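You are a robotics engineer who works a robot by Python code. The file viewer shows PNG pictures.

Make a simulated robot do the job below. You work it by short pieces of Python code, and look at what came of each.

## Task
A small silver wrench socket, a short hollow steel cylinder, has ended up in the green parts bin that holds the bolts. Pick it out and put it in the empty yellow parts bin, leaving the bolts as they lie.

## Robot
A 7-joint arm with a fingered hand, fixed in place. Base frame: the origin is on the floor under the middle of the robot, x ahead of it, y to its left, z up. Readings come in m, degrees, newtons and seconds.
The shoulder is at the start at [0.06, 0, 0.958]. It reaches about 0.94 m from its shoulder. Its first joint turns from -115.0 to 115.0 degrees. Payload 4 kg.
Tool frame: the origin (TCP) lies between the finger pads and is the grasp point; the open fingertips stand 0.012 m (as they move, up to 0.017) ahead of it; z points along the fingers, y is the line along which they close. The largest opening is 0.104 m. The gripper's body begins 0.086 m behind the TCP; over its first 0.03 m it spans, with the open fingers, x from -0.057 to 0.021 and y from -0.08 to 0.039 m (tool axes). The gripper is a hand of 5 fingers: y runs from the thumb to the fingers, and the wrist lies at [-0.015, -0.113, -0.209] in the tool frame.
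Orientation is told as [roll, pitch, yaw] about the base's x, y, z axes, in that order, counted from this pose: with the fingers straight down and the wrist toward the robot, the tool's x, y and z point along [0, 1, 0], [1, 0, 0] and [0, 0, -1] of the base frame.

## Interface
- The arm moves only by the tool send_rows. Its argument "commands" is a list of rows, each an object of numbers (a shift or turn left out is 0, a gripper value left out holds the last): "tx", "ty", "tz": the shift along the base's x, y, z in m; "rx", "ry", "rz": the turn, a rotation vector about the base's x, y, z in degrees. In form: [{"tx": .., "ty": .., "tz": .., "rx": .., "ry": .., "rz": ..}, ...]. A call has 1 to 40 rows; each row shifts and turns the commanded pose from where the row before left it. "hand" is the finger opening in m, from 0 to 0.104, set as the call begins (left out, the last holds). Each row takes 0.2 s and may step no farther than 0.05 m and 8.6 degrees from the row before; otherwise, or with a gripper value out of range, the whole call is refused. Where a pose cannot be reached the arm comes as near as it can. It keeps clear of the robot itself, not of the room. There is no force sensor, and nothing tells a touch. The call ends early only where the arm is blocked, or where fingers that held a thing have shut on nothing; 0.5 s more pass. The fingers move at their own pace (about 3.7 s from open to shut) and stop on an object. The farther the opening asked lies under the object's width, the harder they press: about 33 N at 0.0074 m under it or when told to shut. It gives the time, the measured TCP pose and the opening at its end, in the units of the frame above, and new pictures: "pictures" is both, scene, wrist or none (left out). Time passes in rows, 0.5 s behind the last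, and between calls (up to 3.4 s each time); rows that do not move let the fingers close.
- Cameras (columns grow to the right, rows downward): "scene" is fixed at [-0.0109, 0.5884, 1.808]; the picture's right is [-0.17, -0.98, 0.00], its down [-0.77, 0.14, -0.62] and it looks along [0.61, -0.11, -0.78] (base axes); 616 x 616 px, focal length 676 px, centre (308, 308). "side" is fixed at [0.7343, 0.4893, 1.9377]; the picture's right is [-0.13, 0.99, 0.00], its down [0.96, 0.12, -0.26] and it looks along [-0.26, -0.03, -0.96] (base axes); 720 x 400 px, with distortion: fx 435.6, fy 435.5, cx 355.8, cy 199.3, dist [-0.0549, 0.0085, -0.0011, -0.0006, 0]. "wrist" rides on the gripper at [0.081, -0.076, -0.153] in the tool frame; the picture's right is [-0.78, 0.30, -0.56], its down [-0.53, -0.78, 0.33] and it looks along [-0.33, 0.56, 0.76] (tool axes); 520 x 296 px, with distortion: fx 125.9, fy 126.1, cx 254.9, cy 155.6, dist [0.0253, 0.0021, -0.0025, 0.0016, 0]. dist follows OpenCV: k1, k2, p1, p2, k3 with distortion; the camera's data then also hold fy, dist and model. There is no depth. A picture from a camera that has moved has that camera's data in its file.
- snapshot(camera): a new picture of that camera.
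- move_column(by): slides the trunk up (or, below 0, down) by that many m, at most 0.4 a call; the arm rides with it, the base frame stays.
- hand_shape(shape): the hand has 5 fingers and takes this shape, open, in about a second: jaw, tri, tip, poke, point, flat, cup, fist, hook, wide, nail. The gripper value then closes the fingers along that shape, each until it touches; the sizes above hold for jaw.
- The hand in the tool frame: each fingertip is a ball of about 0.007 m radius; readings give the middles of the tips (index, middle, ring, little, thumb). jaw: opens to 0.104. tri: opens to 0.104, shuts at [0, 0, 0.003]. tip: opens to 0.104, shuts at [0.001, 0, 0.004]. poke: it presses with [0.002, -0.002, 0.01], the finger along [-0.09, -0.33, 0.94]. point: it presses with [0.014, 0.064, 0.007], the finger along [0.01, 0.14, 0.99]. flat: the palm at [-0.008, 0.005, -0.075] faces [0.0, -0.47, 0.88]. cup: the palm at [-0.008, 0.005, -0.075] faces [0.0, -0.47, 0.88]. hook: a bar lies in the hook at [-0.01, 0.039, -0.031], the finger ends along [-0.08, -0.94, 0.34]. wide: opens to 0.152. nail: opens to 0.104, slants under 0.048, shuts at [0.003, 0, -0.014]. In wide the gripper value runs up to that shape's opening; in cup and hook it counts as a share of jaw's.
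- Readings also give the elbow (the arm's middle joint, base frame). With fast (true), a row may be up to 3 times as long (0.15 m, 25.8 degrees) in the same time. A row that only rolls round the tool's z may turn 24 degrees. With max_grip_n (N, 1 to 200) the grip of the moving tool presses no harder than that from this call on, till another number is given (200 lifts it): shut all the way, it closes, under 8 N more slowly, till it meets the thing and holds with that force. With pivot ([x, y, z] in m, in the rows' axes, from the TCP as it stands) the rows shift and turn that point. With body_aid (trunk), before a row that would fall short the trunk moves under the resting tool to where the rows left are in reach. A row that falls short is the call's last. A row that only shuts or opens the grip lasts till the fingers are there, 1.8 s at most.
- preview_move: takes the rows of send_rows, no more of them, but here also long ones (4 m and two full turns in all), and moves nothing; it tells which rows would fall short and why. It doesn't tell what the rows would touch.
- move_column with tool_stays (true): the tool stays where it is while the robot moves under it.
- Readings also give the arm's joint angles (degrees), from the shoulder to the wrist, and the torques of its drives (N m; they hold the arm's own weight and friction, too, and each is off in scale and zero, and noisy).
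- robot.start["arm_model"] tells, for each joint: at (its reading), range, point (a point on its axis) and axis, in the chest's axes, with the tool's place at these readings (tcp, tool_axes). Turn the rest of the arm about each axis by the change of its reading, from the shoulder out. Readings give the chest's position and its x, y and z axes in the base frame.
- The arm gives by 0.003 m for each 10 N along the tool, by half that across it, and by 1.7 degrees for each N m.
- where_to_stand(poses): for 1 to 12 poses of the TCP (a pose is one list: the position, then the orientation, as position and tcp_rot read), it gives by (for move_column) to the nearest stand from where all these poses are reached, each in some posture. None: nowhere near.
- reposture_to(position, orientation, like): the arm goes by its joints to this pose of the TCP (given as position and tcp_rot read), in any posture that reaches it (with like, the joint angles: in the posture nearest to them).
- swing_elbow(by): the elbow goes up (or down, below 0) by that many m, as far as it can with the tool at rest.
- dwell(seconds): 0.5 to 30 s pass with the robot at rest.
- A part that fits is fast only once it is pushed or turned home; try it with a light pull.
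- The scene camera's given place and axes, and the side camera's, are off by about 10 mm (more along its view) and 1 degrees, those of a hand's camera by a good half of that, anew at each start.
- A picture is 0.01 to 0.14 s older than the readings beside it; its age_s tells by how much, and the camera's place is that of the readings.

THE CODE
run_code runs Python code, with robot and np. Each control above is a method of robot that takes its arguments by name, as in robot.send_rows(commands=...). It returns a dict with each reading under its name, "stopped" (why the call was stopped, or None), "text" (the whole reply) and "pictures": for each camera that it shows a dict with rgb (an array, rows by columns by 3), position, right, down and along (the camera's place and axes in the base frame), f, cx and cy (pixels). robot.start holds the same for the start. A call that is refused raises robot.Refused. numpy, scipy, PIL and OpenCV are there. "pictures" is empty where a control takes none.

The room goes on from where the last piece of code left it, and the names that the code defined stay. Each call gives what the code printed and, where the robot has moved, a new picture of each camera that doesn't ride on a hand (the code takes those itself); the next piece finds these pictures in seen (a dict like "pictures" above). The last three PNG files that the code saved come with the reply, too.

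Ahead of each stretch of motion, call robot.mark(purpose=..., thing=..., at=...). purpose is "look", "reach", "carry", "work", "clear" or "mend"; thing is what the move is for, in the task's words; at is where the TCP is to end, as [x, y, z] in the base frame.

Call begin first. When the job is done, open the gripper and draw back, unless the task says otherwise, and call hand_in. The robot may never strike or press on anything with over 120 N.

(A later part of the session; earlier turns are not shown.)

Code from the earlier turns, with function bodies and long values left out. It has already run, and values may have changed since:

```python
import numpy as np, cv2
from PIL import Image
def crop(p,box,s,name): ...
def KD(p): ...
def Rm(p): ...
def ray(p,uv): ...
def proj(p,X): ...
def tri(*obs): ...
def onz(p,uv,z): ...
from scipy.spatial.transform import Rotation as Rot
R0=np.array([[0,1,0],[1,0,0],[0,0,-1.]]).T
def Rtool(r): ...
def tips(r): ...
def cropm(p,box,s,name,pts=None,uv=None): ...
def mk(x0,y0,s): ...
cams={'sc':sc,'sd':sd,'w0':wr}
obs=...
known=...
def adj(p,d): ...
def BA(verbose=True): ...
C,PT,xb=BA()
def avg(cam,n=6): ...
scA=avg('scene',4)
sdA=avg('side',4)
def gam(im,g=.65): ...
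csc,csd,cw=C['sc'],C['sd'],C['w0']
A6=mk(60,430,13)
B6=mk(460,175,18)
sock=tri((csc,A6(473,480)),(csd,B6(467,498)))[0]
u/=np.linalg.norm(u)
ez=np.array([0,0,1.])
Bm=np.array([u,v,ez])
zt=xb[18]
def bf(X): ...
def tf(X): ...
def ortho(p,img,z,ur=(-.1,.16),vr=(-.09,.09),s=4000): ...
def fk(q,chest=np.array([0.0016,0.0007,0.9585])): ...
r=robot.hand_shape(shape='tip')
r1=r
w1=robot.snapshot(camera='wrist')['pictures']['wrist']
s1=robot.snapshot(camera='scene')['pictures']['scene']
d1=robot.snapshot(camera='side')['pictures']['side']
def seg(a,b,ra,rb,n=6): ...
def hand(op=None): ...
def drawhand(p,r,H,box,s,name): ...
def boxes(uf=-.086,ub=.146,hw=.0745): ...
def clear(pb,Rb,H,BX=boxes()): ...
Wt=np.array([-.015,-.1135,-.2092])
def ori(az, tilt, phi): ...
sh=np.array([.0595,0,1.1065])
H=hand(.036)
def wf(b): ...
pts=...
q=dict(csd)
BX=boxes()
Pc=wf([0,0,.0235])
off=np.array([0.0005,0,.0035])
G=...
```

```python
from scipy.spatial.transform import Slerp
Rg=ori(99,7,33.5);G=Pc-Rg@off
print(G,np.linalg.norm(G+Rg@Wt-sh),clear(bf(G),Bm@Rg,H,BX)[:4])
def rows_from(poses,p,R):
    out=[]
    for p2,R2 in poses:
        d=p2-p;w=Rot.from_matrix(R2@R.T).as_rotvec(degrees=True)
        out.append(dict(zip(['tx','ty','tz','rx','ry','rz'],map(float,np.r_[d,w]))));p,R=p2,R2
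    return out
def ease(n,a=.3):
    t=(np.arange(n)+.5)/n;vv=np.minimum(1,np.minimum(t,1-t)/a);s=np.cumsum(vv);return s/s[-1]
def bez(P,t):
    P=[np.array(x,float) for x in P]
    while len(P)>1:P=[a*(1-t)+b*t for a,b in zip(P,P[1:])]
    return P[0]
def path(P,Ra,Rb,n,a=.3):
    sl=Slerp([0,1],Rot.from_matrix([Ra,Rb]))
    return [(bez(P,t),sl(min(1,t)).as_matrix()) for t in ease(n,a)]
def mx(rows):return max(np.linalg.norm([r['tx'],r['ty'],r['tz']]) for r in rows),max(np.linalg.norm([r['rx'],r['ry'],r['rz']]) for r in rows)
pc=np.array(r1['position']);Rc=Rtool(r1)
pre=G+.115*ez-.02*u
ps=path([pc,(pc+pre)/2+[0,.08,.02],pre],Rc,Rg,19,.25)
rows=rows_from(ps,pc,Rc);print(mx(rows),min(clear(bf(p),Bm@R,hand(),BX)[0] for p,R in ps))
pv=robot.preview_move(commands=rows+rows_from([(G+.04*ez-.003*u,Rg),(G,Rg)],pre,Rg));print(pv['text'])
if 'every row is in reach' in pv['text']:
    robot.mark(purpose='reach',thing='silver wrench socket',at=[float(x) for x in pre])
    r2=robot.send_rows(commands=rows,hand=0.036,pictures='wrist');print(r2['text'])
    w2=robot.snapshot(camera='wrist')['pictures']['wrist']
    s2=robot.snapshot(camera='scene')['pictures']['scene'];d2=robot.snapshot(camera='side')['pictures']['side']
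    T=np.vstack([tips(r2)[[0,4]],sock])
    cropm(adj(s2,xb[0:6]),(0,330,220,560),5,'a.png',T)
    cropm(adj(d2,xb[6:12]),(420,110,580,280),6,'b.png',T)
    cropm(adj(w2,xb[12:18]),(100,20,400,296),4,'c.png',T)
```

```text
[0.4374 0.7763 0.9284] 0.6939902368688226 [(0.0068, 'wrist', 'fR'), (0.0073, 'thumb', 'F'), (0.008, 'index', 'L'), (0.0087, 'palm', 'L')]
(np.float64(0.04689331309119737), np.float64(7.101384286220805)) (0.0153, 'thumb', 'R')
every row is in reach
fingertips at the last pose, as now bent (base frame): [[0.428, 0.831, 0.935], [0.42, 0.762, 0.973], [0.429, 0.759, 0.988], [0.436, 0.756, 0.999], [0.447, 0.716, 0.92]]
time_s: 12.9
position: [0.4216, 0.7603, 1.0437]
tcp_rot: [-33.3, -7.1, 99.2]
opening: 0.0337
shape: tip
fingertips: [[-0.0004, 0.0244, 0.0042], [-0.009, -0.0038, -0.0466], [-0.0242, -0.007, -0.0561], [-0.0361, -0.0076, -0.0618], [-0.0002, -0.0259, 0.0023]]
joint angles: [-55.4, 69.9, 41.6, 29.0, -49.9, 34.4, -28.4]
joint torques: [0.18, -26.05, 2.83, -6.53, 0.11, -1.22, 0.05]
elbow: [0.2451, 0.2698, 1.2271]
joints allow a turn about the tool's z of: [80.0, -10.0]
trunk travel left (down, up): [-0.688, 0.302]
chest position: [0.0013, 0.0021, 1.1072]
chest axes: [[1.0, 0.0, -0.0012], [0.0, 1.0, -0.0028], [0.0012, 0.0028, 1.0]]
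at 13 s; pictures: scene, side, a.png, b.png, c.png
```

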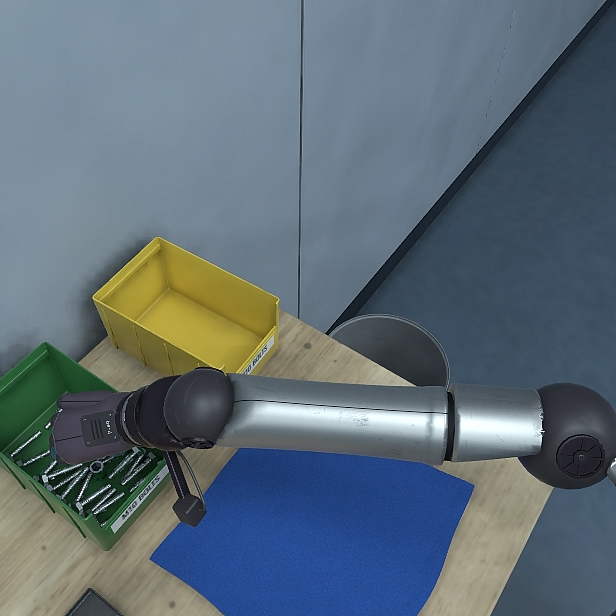

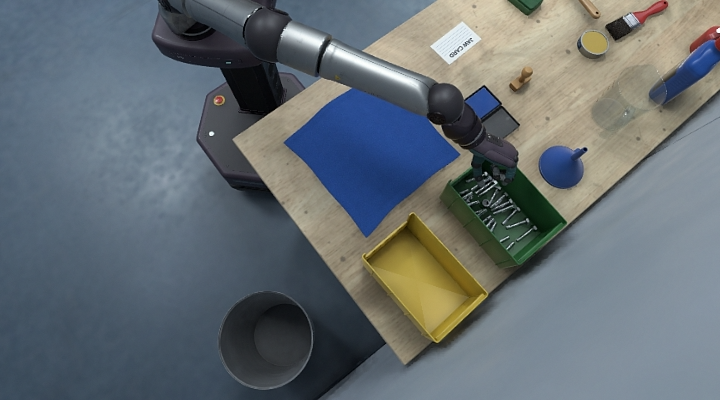

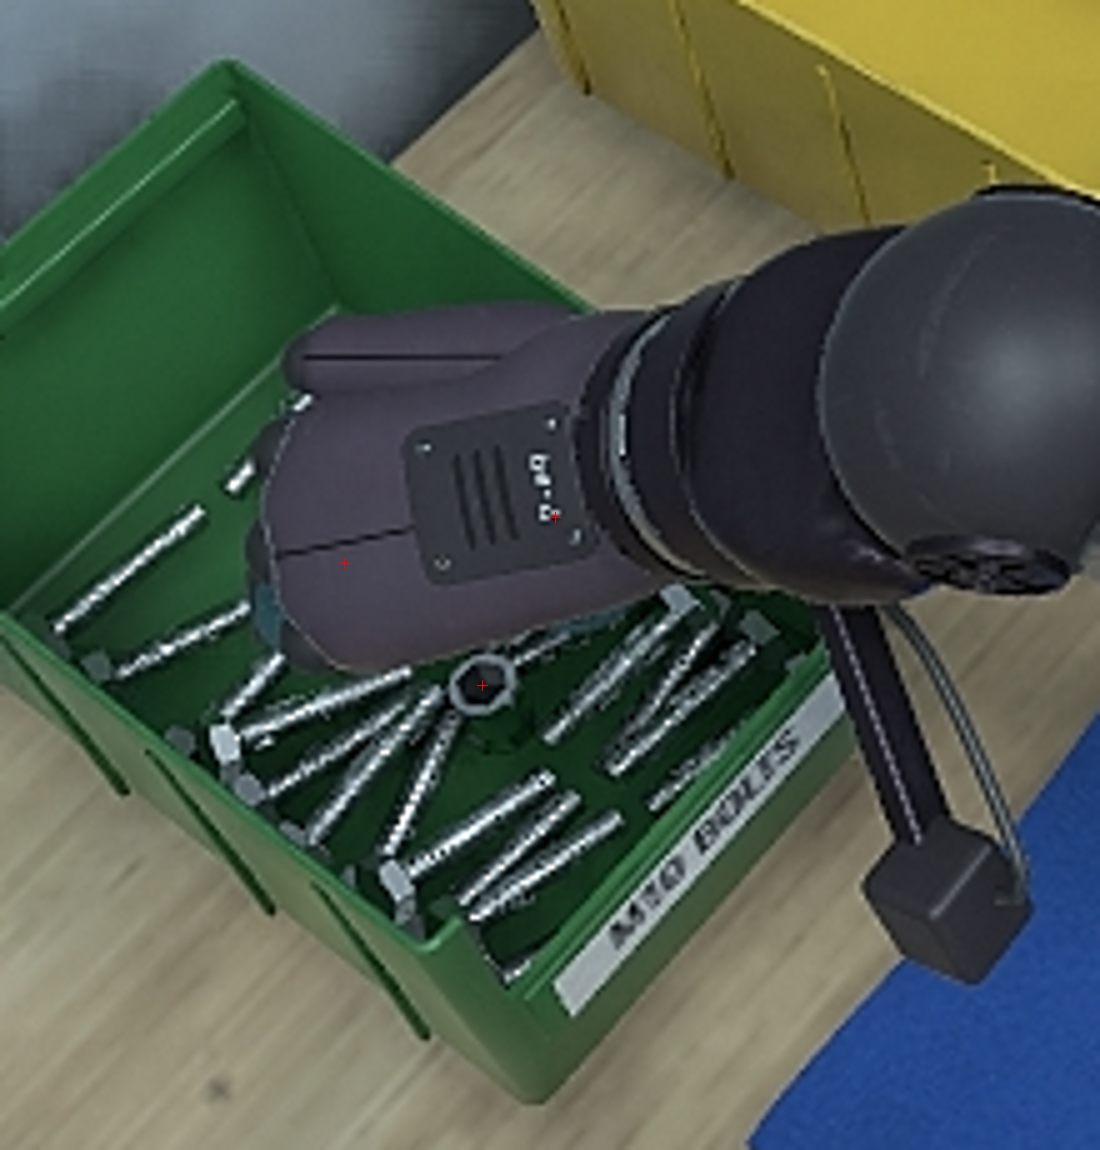

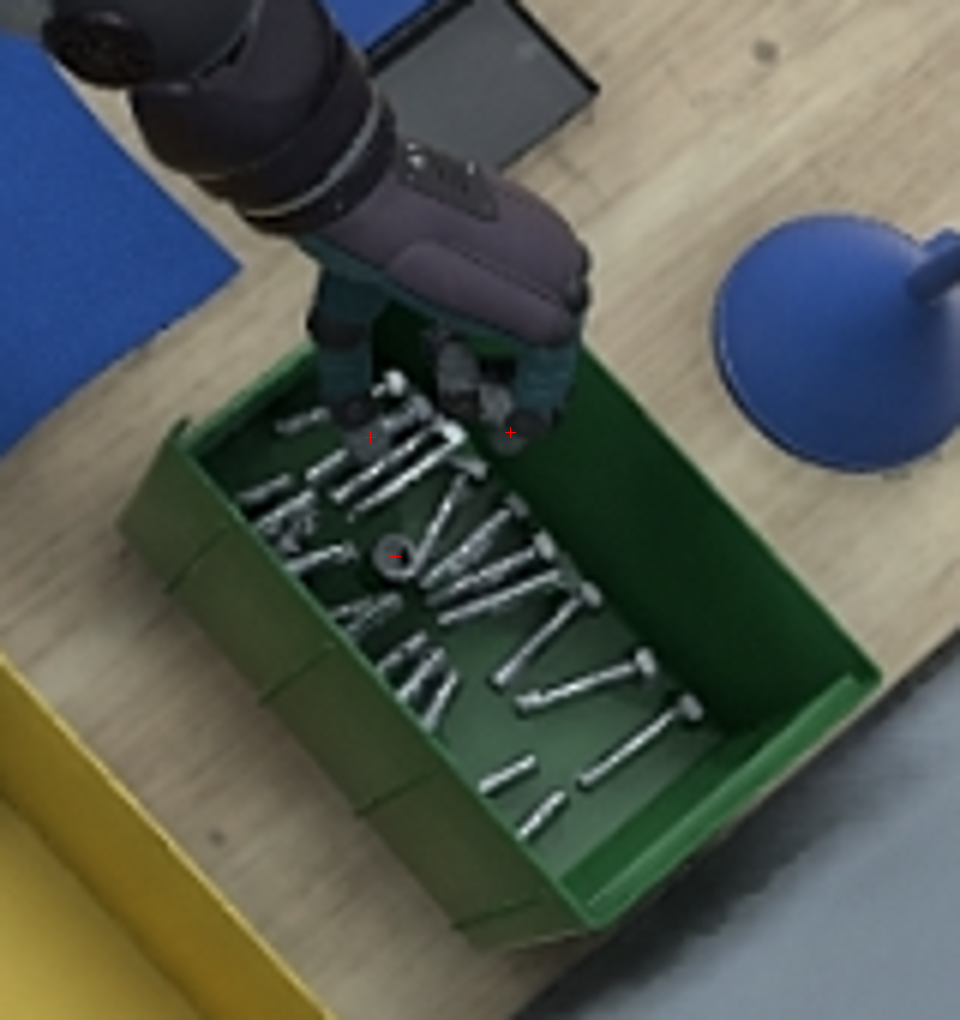

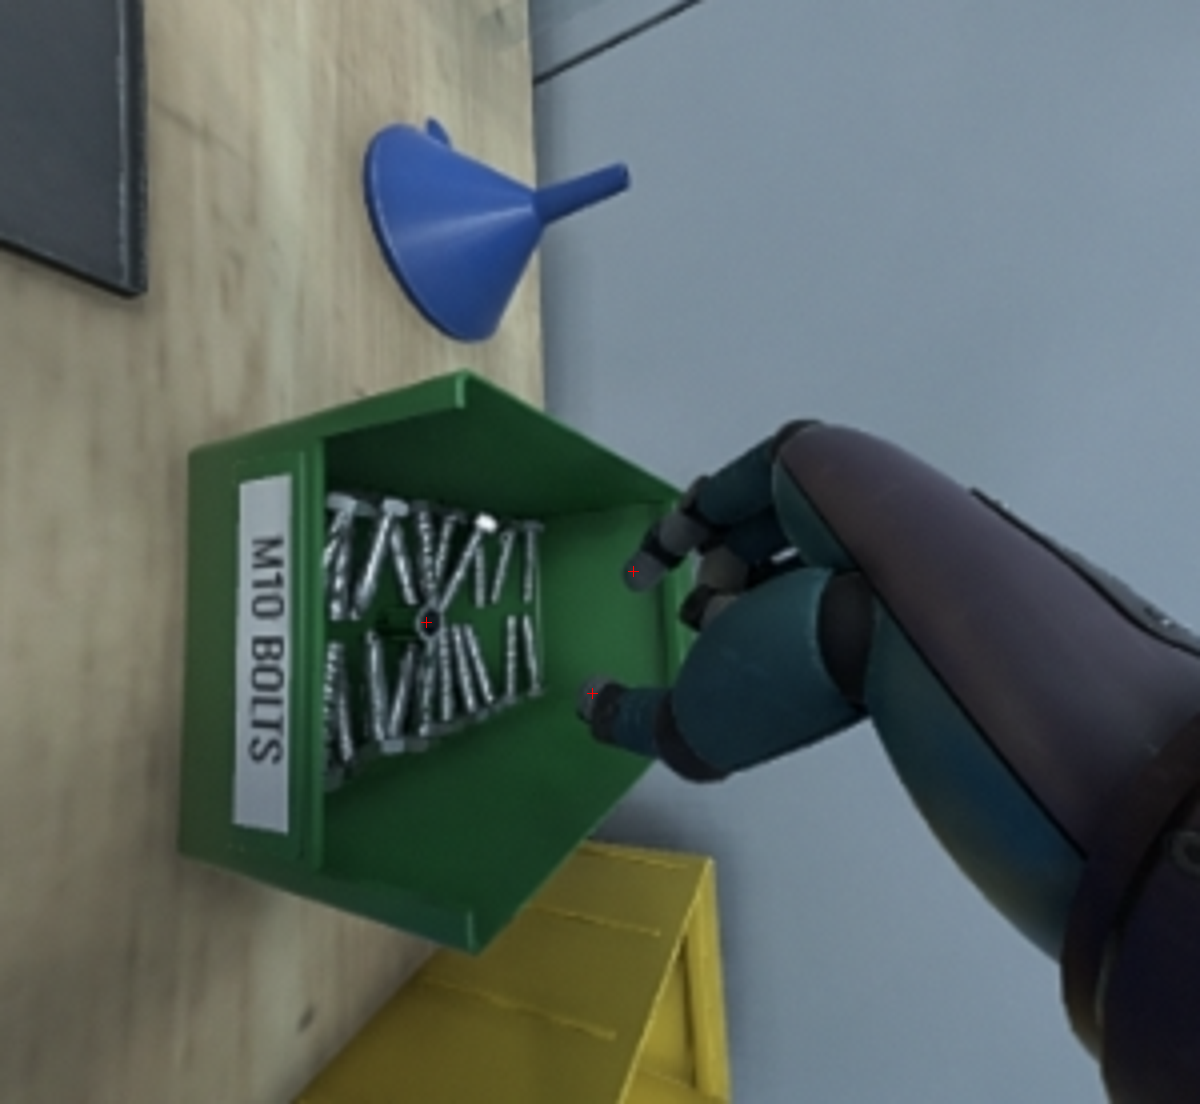

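```python
C7=mk(100,20,4);B7=mk(420,110,6)
cams['w2']=w2
obs['sock']={'sc':A6(473,480),'sd':B6(467,498),'w2':C7(428,622)}
obs['gFL']['w2']=C7(464,372);obs['gFR']['w2']=C7(477,951);obs['yBL']['w2']=C7(712,859);obs['k7']['w2']=C7(306,1019)
A8=mk(70,410,8)
obs['l1']={'sc':A8(326,935),'w2':C7(291,475)}
obs['l2']={'sc':A8(355,987),'w2':C7(240,483)}
obs['l3']={'sc':A8(782,428),'w2':C7(288,833)}
obs['l4']={'sc':A8(803,486),'w2':C7(232,824)}
T2=tips(r2)
known+=[('w2',T2[0],C7(638,573),1.),('w2',T2[4],C7(596,694),1.),('sd',T2[4],B7(367,440),1.)]
C,PT,xb=BA()
csc,csd=C['sc'],C['sd'];sock=PT['sock'];zt=xb[18]
u=PT['gBR']-PT['gFR'];u[2]=0;u/=np.linalg.norm(u);v=np.array([-u[1],u[0],0]);Bm=np.array([u,v,ez])
print()
for n in ['gBR','gFR','gFL','l1','l3']:print(n,bf(PT[n]))
X,e=tri((csd,B7(338,328)),(C['w2'],C7(695,738)));print('thumb mid',(X-r2['position'])@Rtool(r2),e)
X,e=tri((csd,B7(350,412)),(C['w2'],C7(612,712)));print('thumb dist',(X-r2['position'])@Rtool(r2),e)
q=dict(C['w2']);q['rgb']=gam(w2['rgb'])
cropm(q,(140,100,300,265),7,'c.png',[wf([-.081,vv,.068]) for vv in np.linspace(-.06,.06,5)]+[sock,wf([0,0,.003])])
drawhand(adj(s2,xb[0:6]),r2,{k:H[k] for k in('wrist','index')},(30,350,250,540),5,'a.png')
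drawhand(adj(d2,xb[6:12]),r2,{k:H[k] for k in('wrist','thumb')},(410,70,540,200),7,'b.png')
```

```text
cost 17.184954740740437 95
[ 0.0069 -0.0028  0.0128] [ 0.3734 -1.1185  0.4294]
[-0.0005  0.0036 -0.0029] [ 0.1586 -0.6408 -0.3183]
[-0.001   0.0033  0.0067] [ 0.4841 -0.1615  0.3313]
table,rim [0.9035 1.0269] [0.0019 0.0012]
sock [0.4387 0.7768 0.9334] [0.0015 0.0014 0.002 ] {'sc': [0.0, 0.3], 'sd': [-0.2, 0.2], 'w2': [0.4, 0.1]}
gBR [0.5917 0.8265 1.0268] [0.0017 0.0014 0.0014] {'sc': [-0.0, -0.1], 'sd': [-0.0, -0.1]}
gFR [0.4303 0.6658 1.0272] [0.0013 0.0009 0.0013] {'sc': [-0.0, 0.4], 'sd': [-0.7, 0.4], 'w2': [0.2, -0.0]}
gFL [0.3274 0.768  1.0269] [0.0011 0.0013 0.0012] {'sc': [-0.2, -0.2], 'sd': [0.1, -0.4], 'w2': [-0.2, 0.1]}
yBR [0.7695 0.6648 1.0269] [0.0019 0.0014 0.0015] {'sc': [-0.1, -0.1], 'sd': [-0.3, 0.1], 'w0': [-0.5, 0.2]}
yBL [0.6622 0.7629 1.0266] [0.0018 0.0013 0.0013] {'sc': [0.1, -0.0], 'sd': [0.2, -0.5], 'w0': [0.3, -0.6], 'w2': [-0.4, 0.1]}
yFL [0.5076 0.5938 1.0268] [0.0013 0.0008 0.0014] {'sc': [0.2, -0.1], 'sd': [0.5, -0.0], 'w0': [0.0, 0.1]}
yFR [0.6139 0.4962 1.0271] [0.0015 0.0009 0.0014] {'sc': [-0.0, 0.2], 'sd': [-0.3, 0.2], 'w0': [-0.2, -0.1]}
tc [0.3391 0.1307 0.9033] [0.0017 0.0012 0.0019] {'sc': [-0.1, -0.4], 'sd': [-0.1, -0.7], 'w0': [-0.3, 0.1]}
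k1 [0.6099 0.4518 0.9036] [0.0018 0.0011 0.0019] {'sc': [0.1, 0.2], 'sd': [0.3, 0.2], 'w0': [0.3, 0.1]}
k2 [0.5072 0.3478 0.9035] [0.0016 0.0009 0.0019] {'sc': [0.0, 0.0], 'sd': [0.3, 0.1], 'w0': [0.2, 0.2]}
k3 [0.3889 0.2829 0.9034] [0.0015 0.0009 0.0019] {'sc': [-0.0, -0.2], 'sd': [0.1, -0.0], 'w0': [-0.0, 0.4]}
k4 [0.3759 0.2211 0.9035] [0.0016 0.0011 0.0019] {'sc': [0.0, 0.0], 'sd': [0.0, 0.0]}
k5 [0.5738 0.4139 0.9035] [0.0018 0.001  0.0019] {'sc': [0.1, -0.1], 'sd': [0.2, -0.1]}
k6 [0.5547 0.7191 0.9035] [0.0017 0.0014 0.0019] {'sc': [0.0, -0.0], 'sd': [0.1, 0.0]}
k7 [0.5217 0.6414 0.9035] [0.0016 0.001  0.0019] {'sc': [0.2, 0.3], 'w0': [0.2, -0.1], 'w2': [0.3, -0.1]}
c1 [0.5534 0.501  0.9071] [0.0017 0.001  0.0022] {'sc': [-0.1, 0.2], 'sd': [-0.0, 0.2], 'w0': [0.1, 0.1]}
c2 [0.3347 0.2637 0.9056] [0.0015 0.001  0.0023] {'sc': [-0.1, -0.0], 'sd': [-0.0, 0.1], 'w0': [0.2, 0.3]}
c3 [0.3115 0.7145 0.906 ] [0.0013 0.0013 0.0024] {'sc': [-0.1, 0.1], 'sd': [-0.2, 0.1]}
tb [0.8319 0.6214 0.9035] [0.0025 0.0018 0.0019] {'sd': [-0.0, 0.0], 'w0': [-0.1, 0.0]}
l1 [0.3397 0.7518 0.9633] [0.0013 0.0015 0.0024] {'sc': [-0.1, -0.3], 'w2': [-0.2, -0.2]}
l2 [0.3398 0.7521 0.9393] [0.0013 0.0015 0.0028] {'sc': [-0.0, -0.1], 'w2': [-0.1, -0.0]}
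l3 [0.4111 0.6771 0.9668] [0.0026 0.0011 0.0037] {'sc': [-0.2, 0.0], 'w2': [-0.0, 0.1]}
l4 [0.4132 0.6772 0.94  ] [0.0034 0.0012 0.0054] {'sc': [-0.0, 0.0], 'w2': [-0.0, 0.0]}
sc [ 0.3 -0.1]; sc [1.  0.8]; sc [-0.4  0.1]; sc [ 0.6 -0.2]; sd [-0.5  0.1]; w0 [ 0.6 -1.5]; w0 [0.8 0.6]; w0 [-0.5  0.7]; w0 [0.3 0.8]; w2 [-0.7 -0.3]; w2 [-0.3 -0.2]; sd [ 0.3 -0. ]; 
gBR [ 0.1435 -0.0727  0.1233]
gFR [-0.0843 -0.0727  0.1237]
gFL [-0.0851  0.0723  0.1234]
l1 [-0.0878  0.0521  0.0598]
l3 [-0.0898 -0.0512  0.0633]
thumb mid [-0.0015 -0.0412 -0.051 ] [0.0006, 0.0006]
thumb dist [-0.0005 -0.0334 -0.0118] [0.0002, 0.0002]
at 13 s; pictures: c.png, a.png, b.png
```

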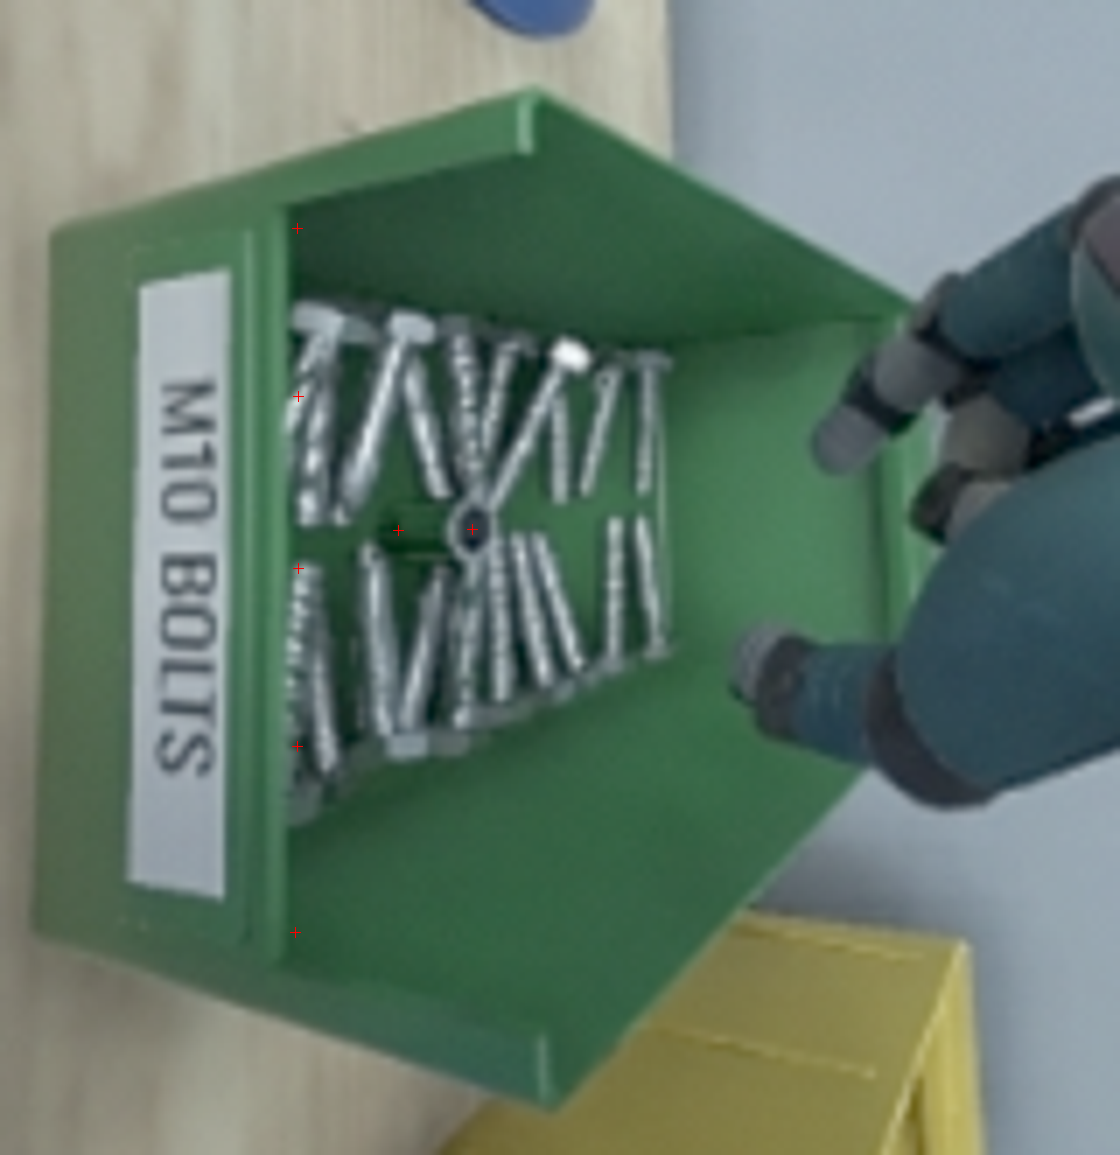

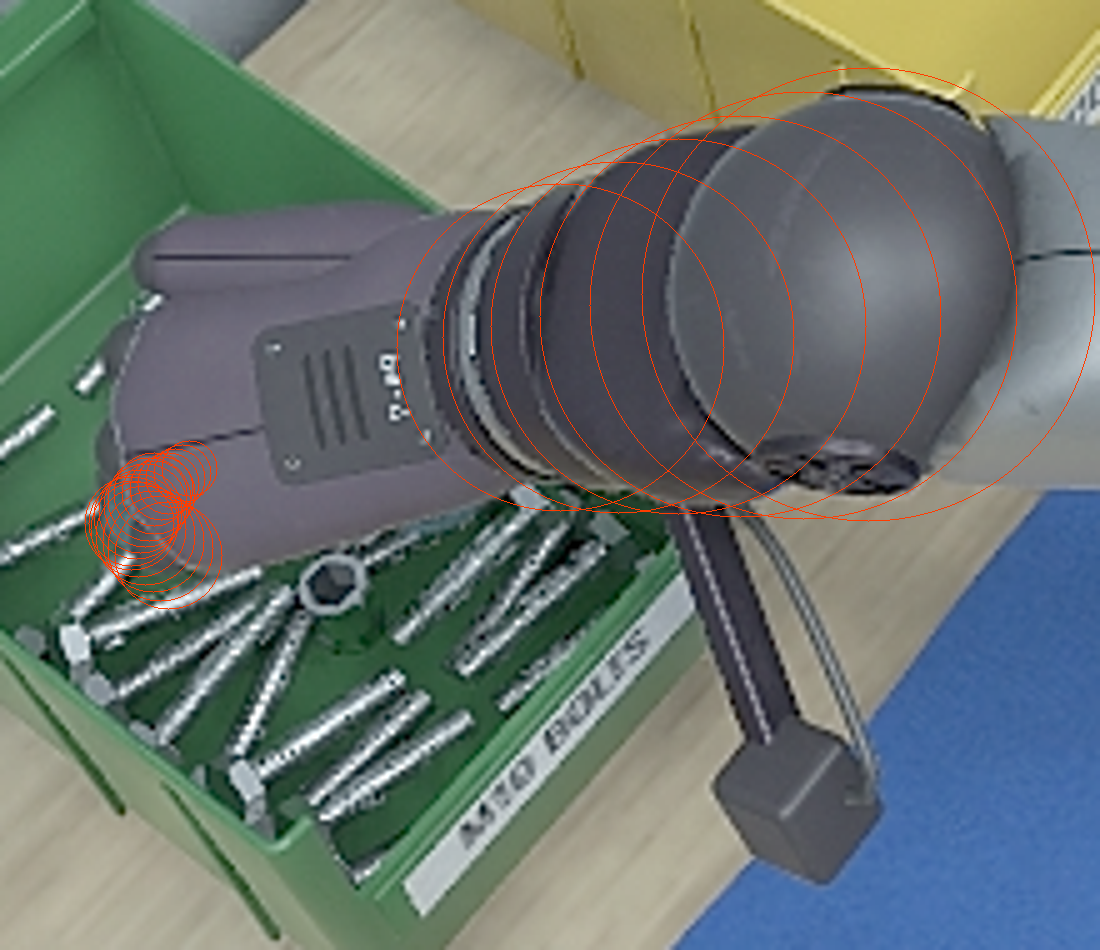

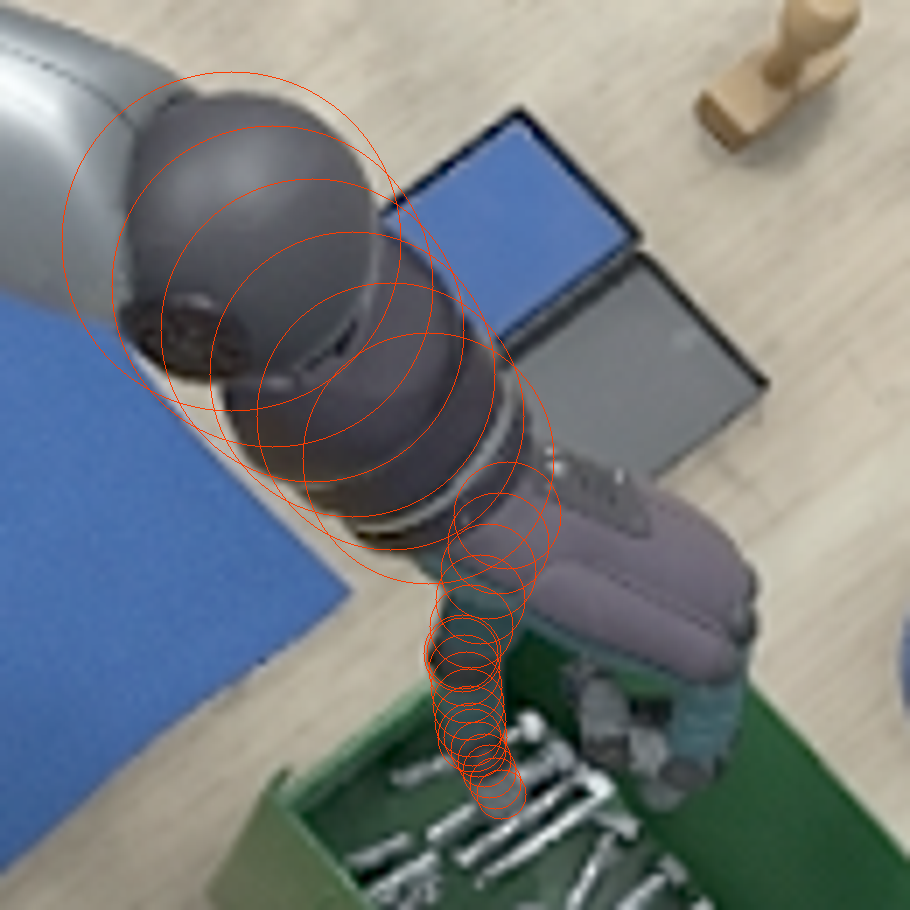

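```python
off=np.array([-0.0002,-0.0006,.0034])
Pc=np.array([sock[0],sock[1],0.9263]);G=Pc-Rg@off;print(G)
pc=np.array(r2['position']);Rc=Rtool(r2)
mid=G+.026*ez
ps=path([pc,mid+.04*ez-.002*u,mid],Rc,Rg,9,.3)
rows=rows_from(ps,pc,Rc);print(mx(rows),min(clear(bf(p),Bm@R,H,BX)[0] for p,R in ps))
pv=robot.preview_move(commands=rows+rows_from([(G,Rg)],mid,Rg));print(pv['text'])
def look(r,extra,boxw=(170,110,330,250),sw=7,boxd=(445,145,545,235),sdd=10,boxs=(20,380,200,560)):
    w=robot.snapshot(camera='wrist')['pictures']['wrist'];s=robot.snapshot(camera='scene')['pictures']['scene'];d=robot.snapshot(camera='side')['pictures']['side']
    T=np.vstack([tips(r)[[0,4]]]+extra);o=[]
    for p,x,b,k,n in ((s,xb[0:6],boxs,5,'a.png'),(d,xb[6:12],boxd,sdd,'b.png'),(w,xb[12:18],boxw,sw,'c.png')):
        q=adj(p,x);o.append(dict(q));q['rgb']=gam(q['rgb']);cropm(q,b,k,n,T)
    return o
if 'every row is in reach' in pv['text']:
    robot.mark(purpose='reach',thing='silver wrench socket',at=[float(x) for x in mid])
    r3=robot.send_rows(commands=rows);print(r3['text'])
    s3,d3,w3=look(r3,[sock])
```

```text
[0.4366 0.7767 0.9291]
(np.float64(0.01508625845474842), np.float64(0.04988543654473257)) (0.0072, 'index', 'L')
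every row is in reach
fingertips at the last pose, as now bent (base frame): [[0.435, 0.802, 0.93], [0.42, 0.764, 0.973], [0.429, 0.761, 0.989], [0.436, 0.759, 1.0], [0.443, 0.752, 0.924]]
time_s: 15.3
position: [0.4385, 0.7774, 0.9565]
tcp_rot: [-33.3, -7.0, 99.2]
opening: 0.0337
shape: tip
fingertips: [[-0.0004, 0.0244, 0.0042], [-0.009, -0.0038, -0.0466], [-0.0242, -0.007, -0.0561], [-0.0361, -0.0076, -0.0618], [-0.0002, -0.0259, 0.0023]]
joint angles: [-58.6, 81.8, 42.1, 17.7, -48.1, 31.2, -34.7]
joint torques: [0.09, -26.4, 3.01, -7.0, 0.29, -1.15, -0.04]
elbow: [0.2419, 0.2964, 1.1568]
joints allow a turn about the tool's z of: [0.0, 0.0]
trunk travel left (down, up): [-0.688, 0.302]
chest position: [0.0013, 0.0023, 1.1071]
chest axes: [[1.0, 0.0, -0.0012], [0.0, 1.0, -0.003], [0.0012, 0.003, 1.0]]
at 15 s; pictures: scene, side, a.png, b.png, c.png
```

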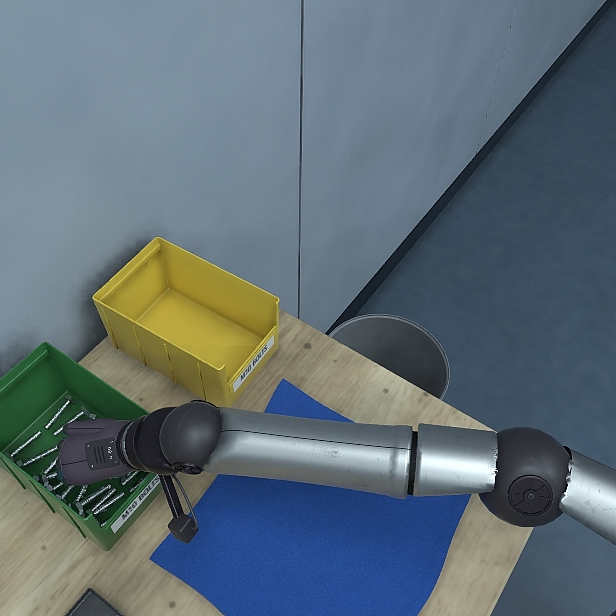

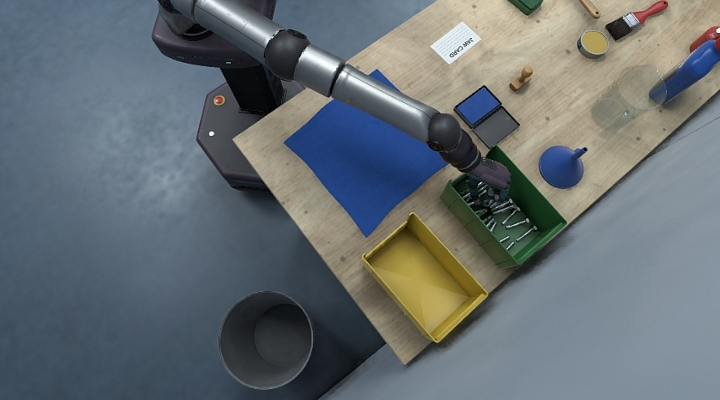

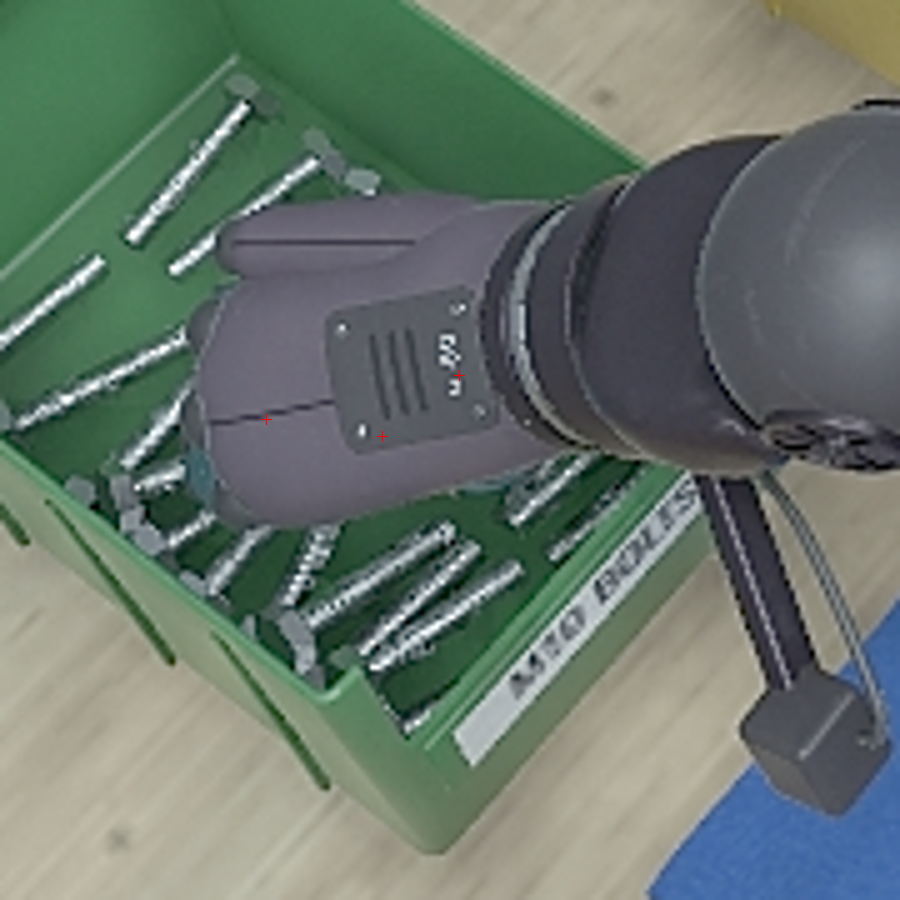

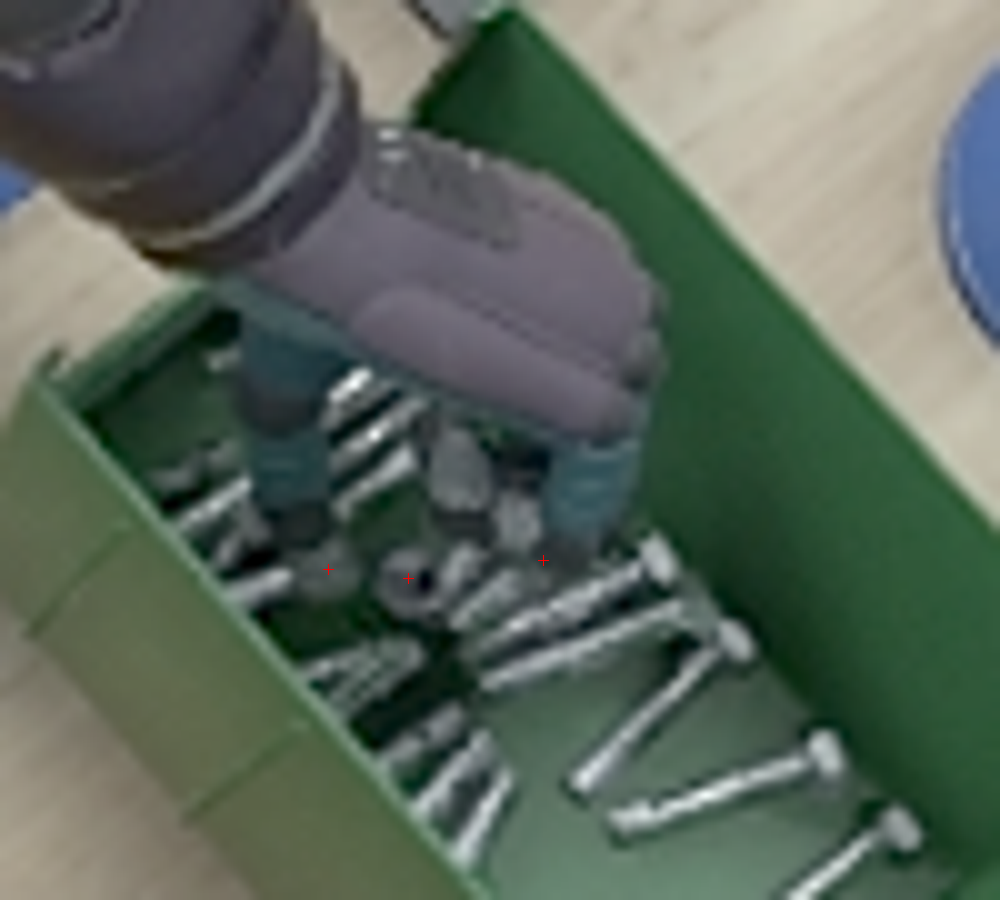

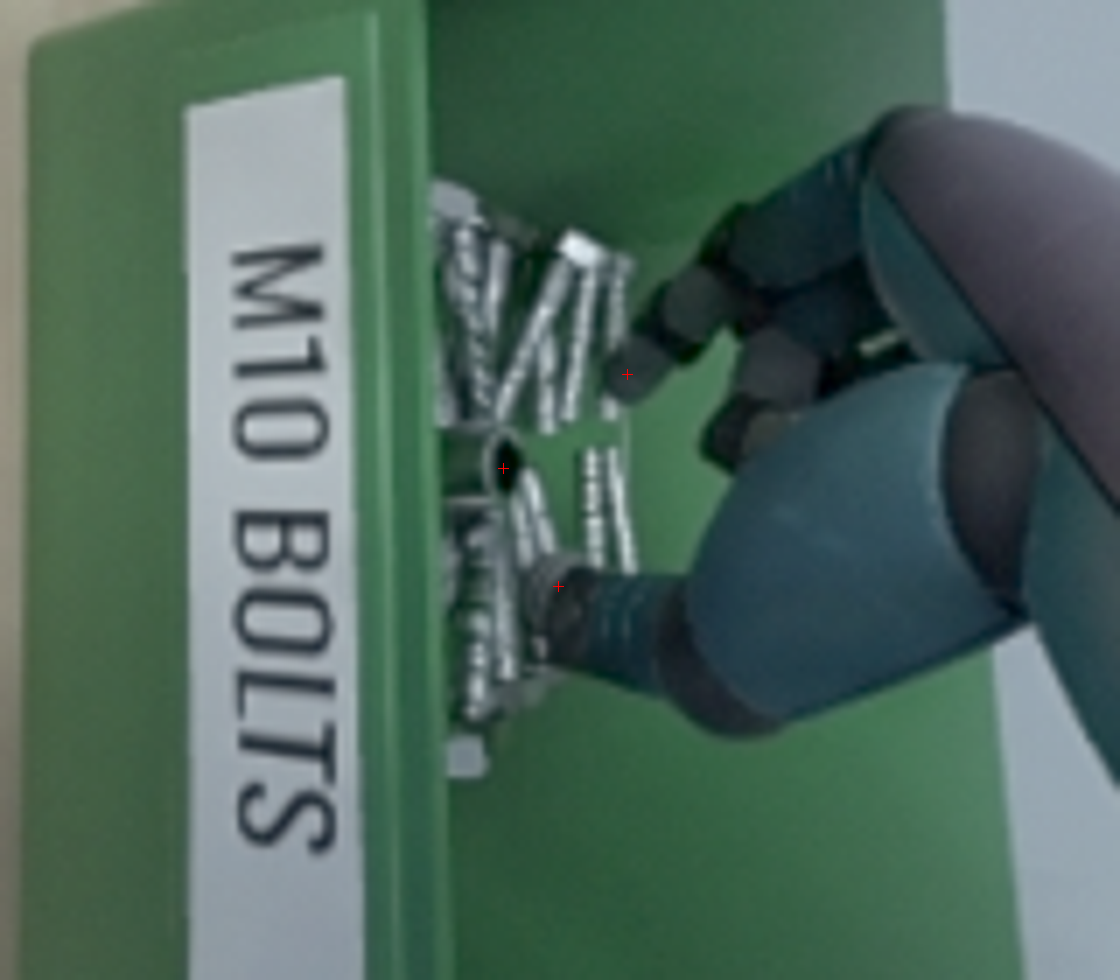

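```python
pc=np.array(r3['position']);Rc=Rtool(r3)
tg=pc+[-.002,-.0002,-.027]
rows=rows_from(path([pc,tg+.012*ez,tg],Rc,Rc,5,.3),pc,Rc)
robot.mark(purpose='reach',thing='silver wrench socket',at=[float(x) for x in tg])
r4=robot.send_rows(commands=rows);print(r4['text']);print(tips(r4)[[0,4]],tips(r4)[[0,4]].mean(0))
s4,d4,w4=look(r4,[sock],boxd=(460,175,515,230),sdd=18)
```

```text
time_s: 16.9
position: [0.4358, 0.7747, 0.9283]
tcp_rot: [-33.3, -7.0, 98.7]
opening: 0.0335
shape: tip
fingertips: [[-0.0004, 0.0244, 0.0042], [-0.009, -0.0038, -0.0466], [-0.0242, -0.007, -0.0561], [-0.0361, -0.0076, -0.0618], [-0.0004, -0.025, 0.0027]]
joint angles: [-58.5, 83.0, 39.8, 19.8, -49.0, 28.2, -31.3]
joint torques: [-0.45, -25.71, 2.25, -5.87, 0.15, -0.74, 0.11]
elbow: [0.2429, 0.2969, 1.1509]
joints allow a turn about the tool's z of: [0.0, 0.0]
trunk travel left (down, up): [-0.688, 0.302]
chest position: [0.0013, 0.0023, 1.1072]
chest axes: [[1.0, 0.0, -0.0011], [0.0, 1.0, -0.0029], [0.0011, 0.0029, 1.0]]
[[0.4347 0.7994 0.928 ]
 [0.4413 0.7507 0.9232]] [0.438  0.7751 0.9256]
at 17 s; pictures: scene, side, a.png, b.png, c.png
```

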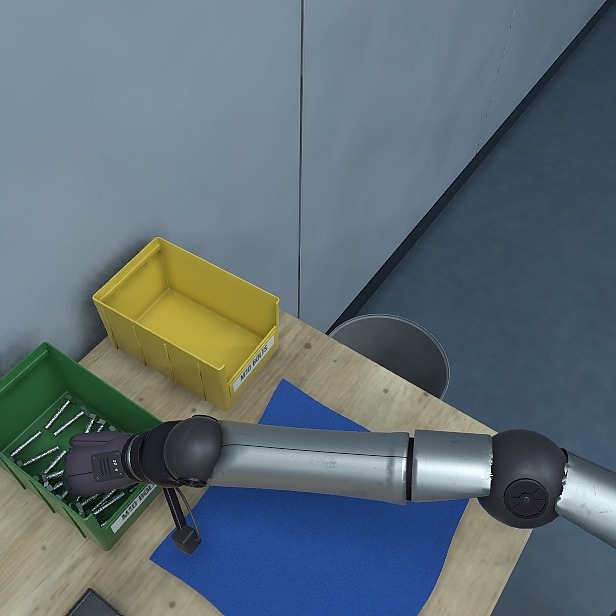

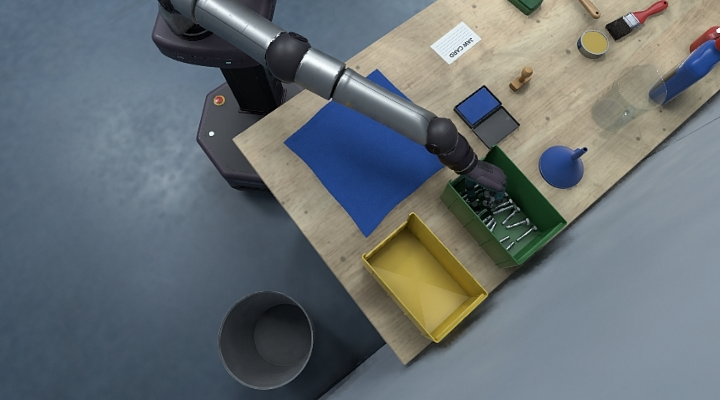

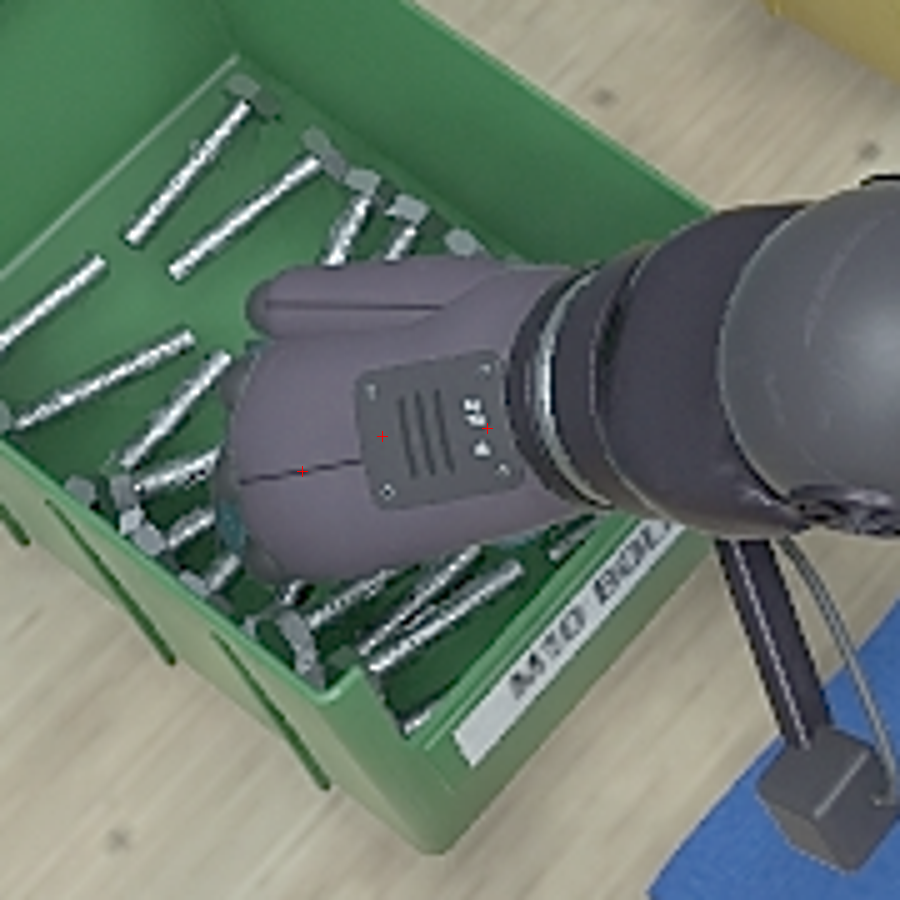

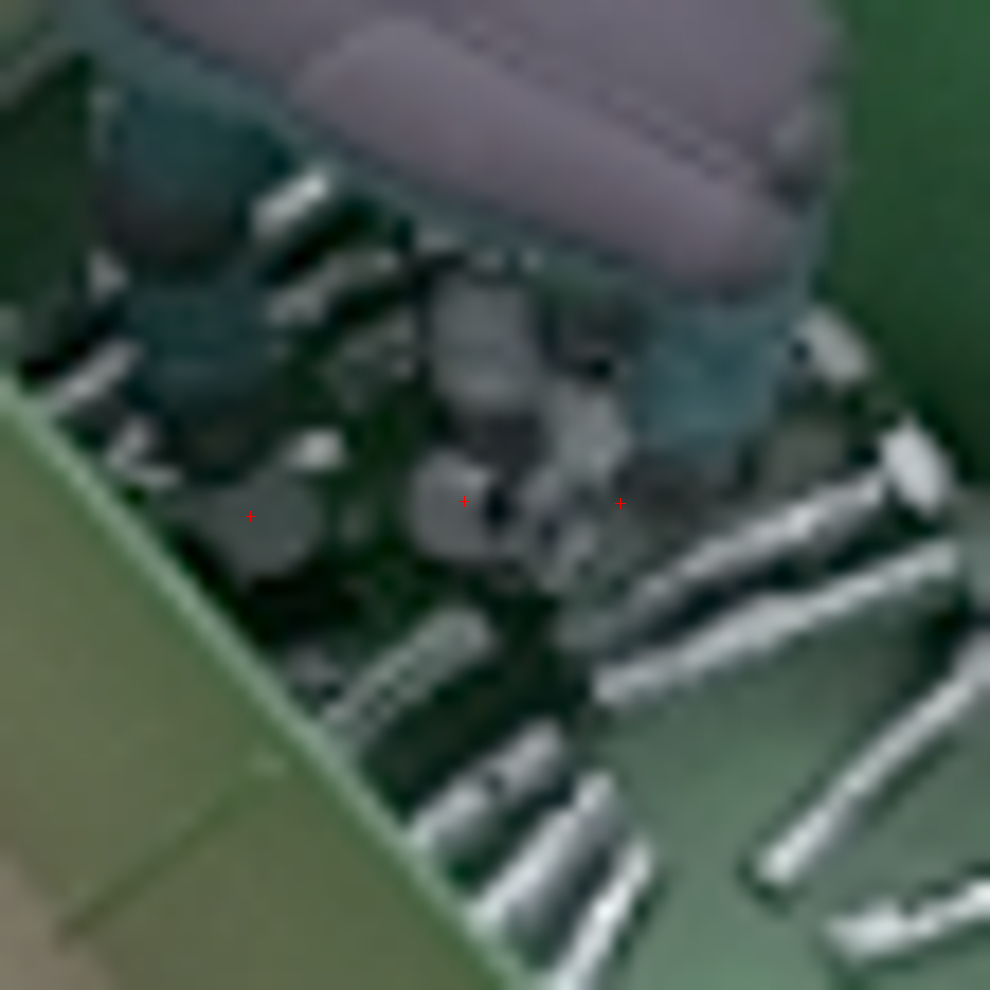

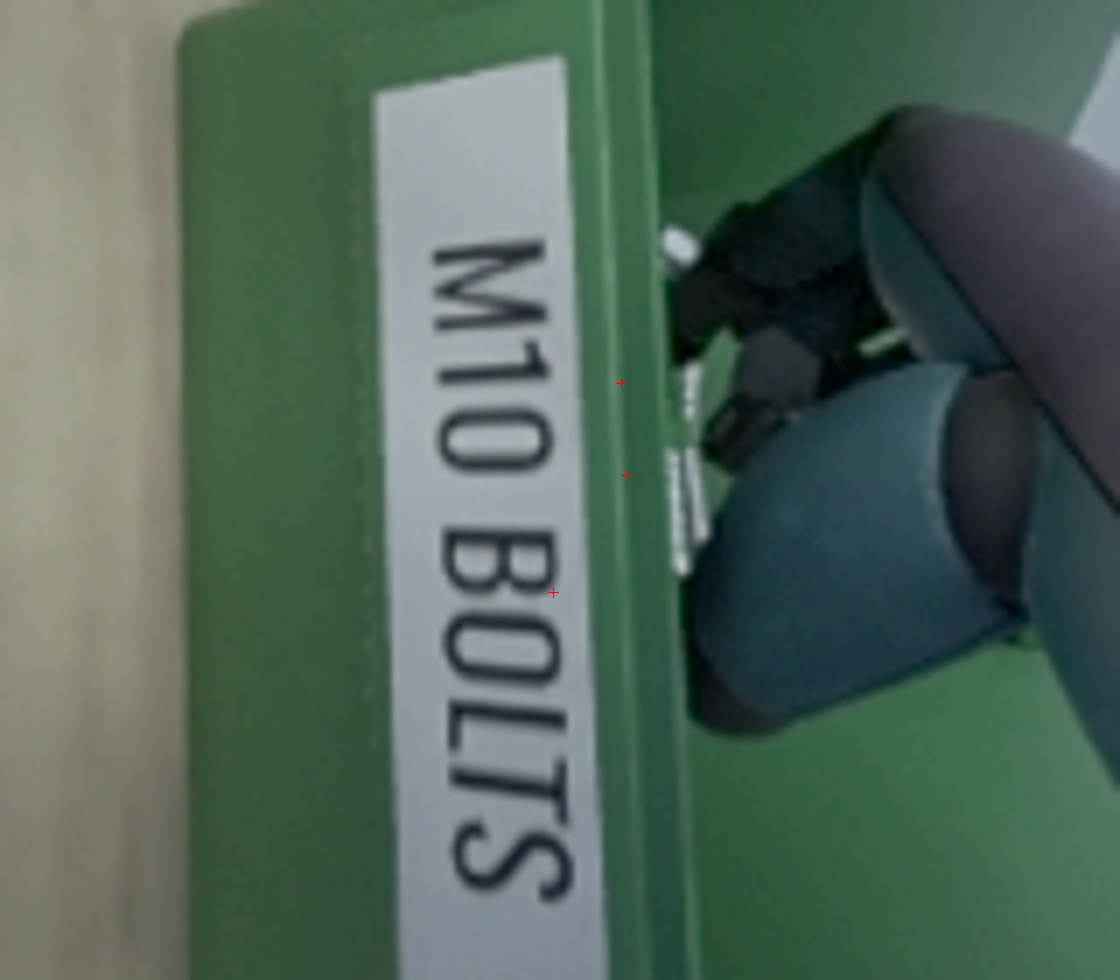

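```python
robot.mark(purpose='reach',thing='silver wrench socket',at=[0.436,0.7767,0.929])
r5=robot.send_rows(commands=[dict(tx=0.0002,ty=.002,tz=.0007)]+[dict(tx=0)]*5,hand=0.0,max_grip_n=7);print(r5['text']);print(tips(r5)[[0,4]],tips(r5)[[0,4]].mean(0))
x=robot.snapshot(camera='side');print(x['text'])
s5,d5,w5=look(r5,[sock],boxd=(460,175,515,230),sdd=18)
```

```text
time_s: 18.8
position: [0.436, 0.7772, 0.9291]
tcp_rot: [-33.2, -7.0, 98.7]
opening: 0.0131
shape: tip
fingertips: [[0.0007, 0.012, 0.0038], [-0.0093, -0.0031, -0.0536], [-0.0255, -0.0069, -0.062], [-0.0359, -0.0085, -0.067], [-0.0001, -0.0145, 0.003]]
joint angles: [-58.8, 83.4, 40.2, 18.7, -48.7, 28.6, -32.0]
joint torques: [-0.01, -27.53, 2.56, -7.22, 0.13, -1.2, 0.07]
elbow: [0.238, 0.2997, 1.1493]
joints allow a turn about the tool's z of: [0.0, 0.0]
trunk travel left (down, up): [-0.688, 0.302]
chest position: [0.0013, 0.0024, 1.1071]
chest axes: [[1.0, 0.0, -0.0012], [0.0, 1.0, -0.003], [0.0012, 0.003, 1.0]]
[[0.4356 0.7896 0.927 ]
 [0.4398 0.7635 0.9249]] [0.4377 0.7766 0.926 ]
taken
at 19 s; pictures: scene, side, a.png, b.png, c.png
```

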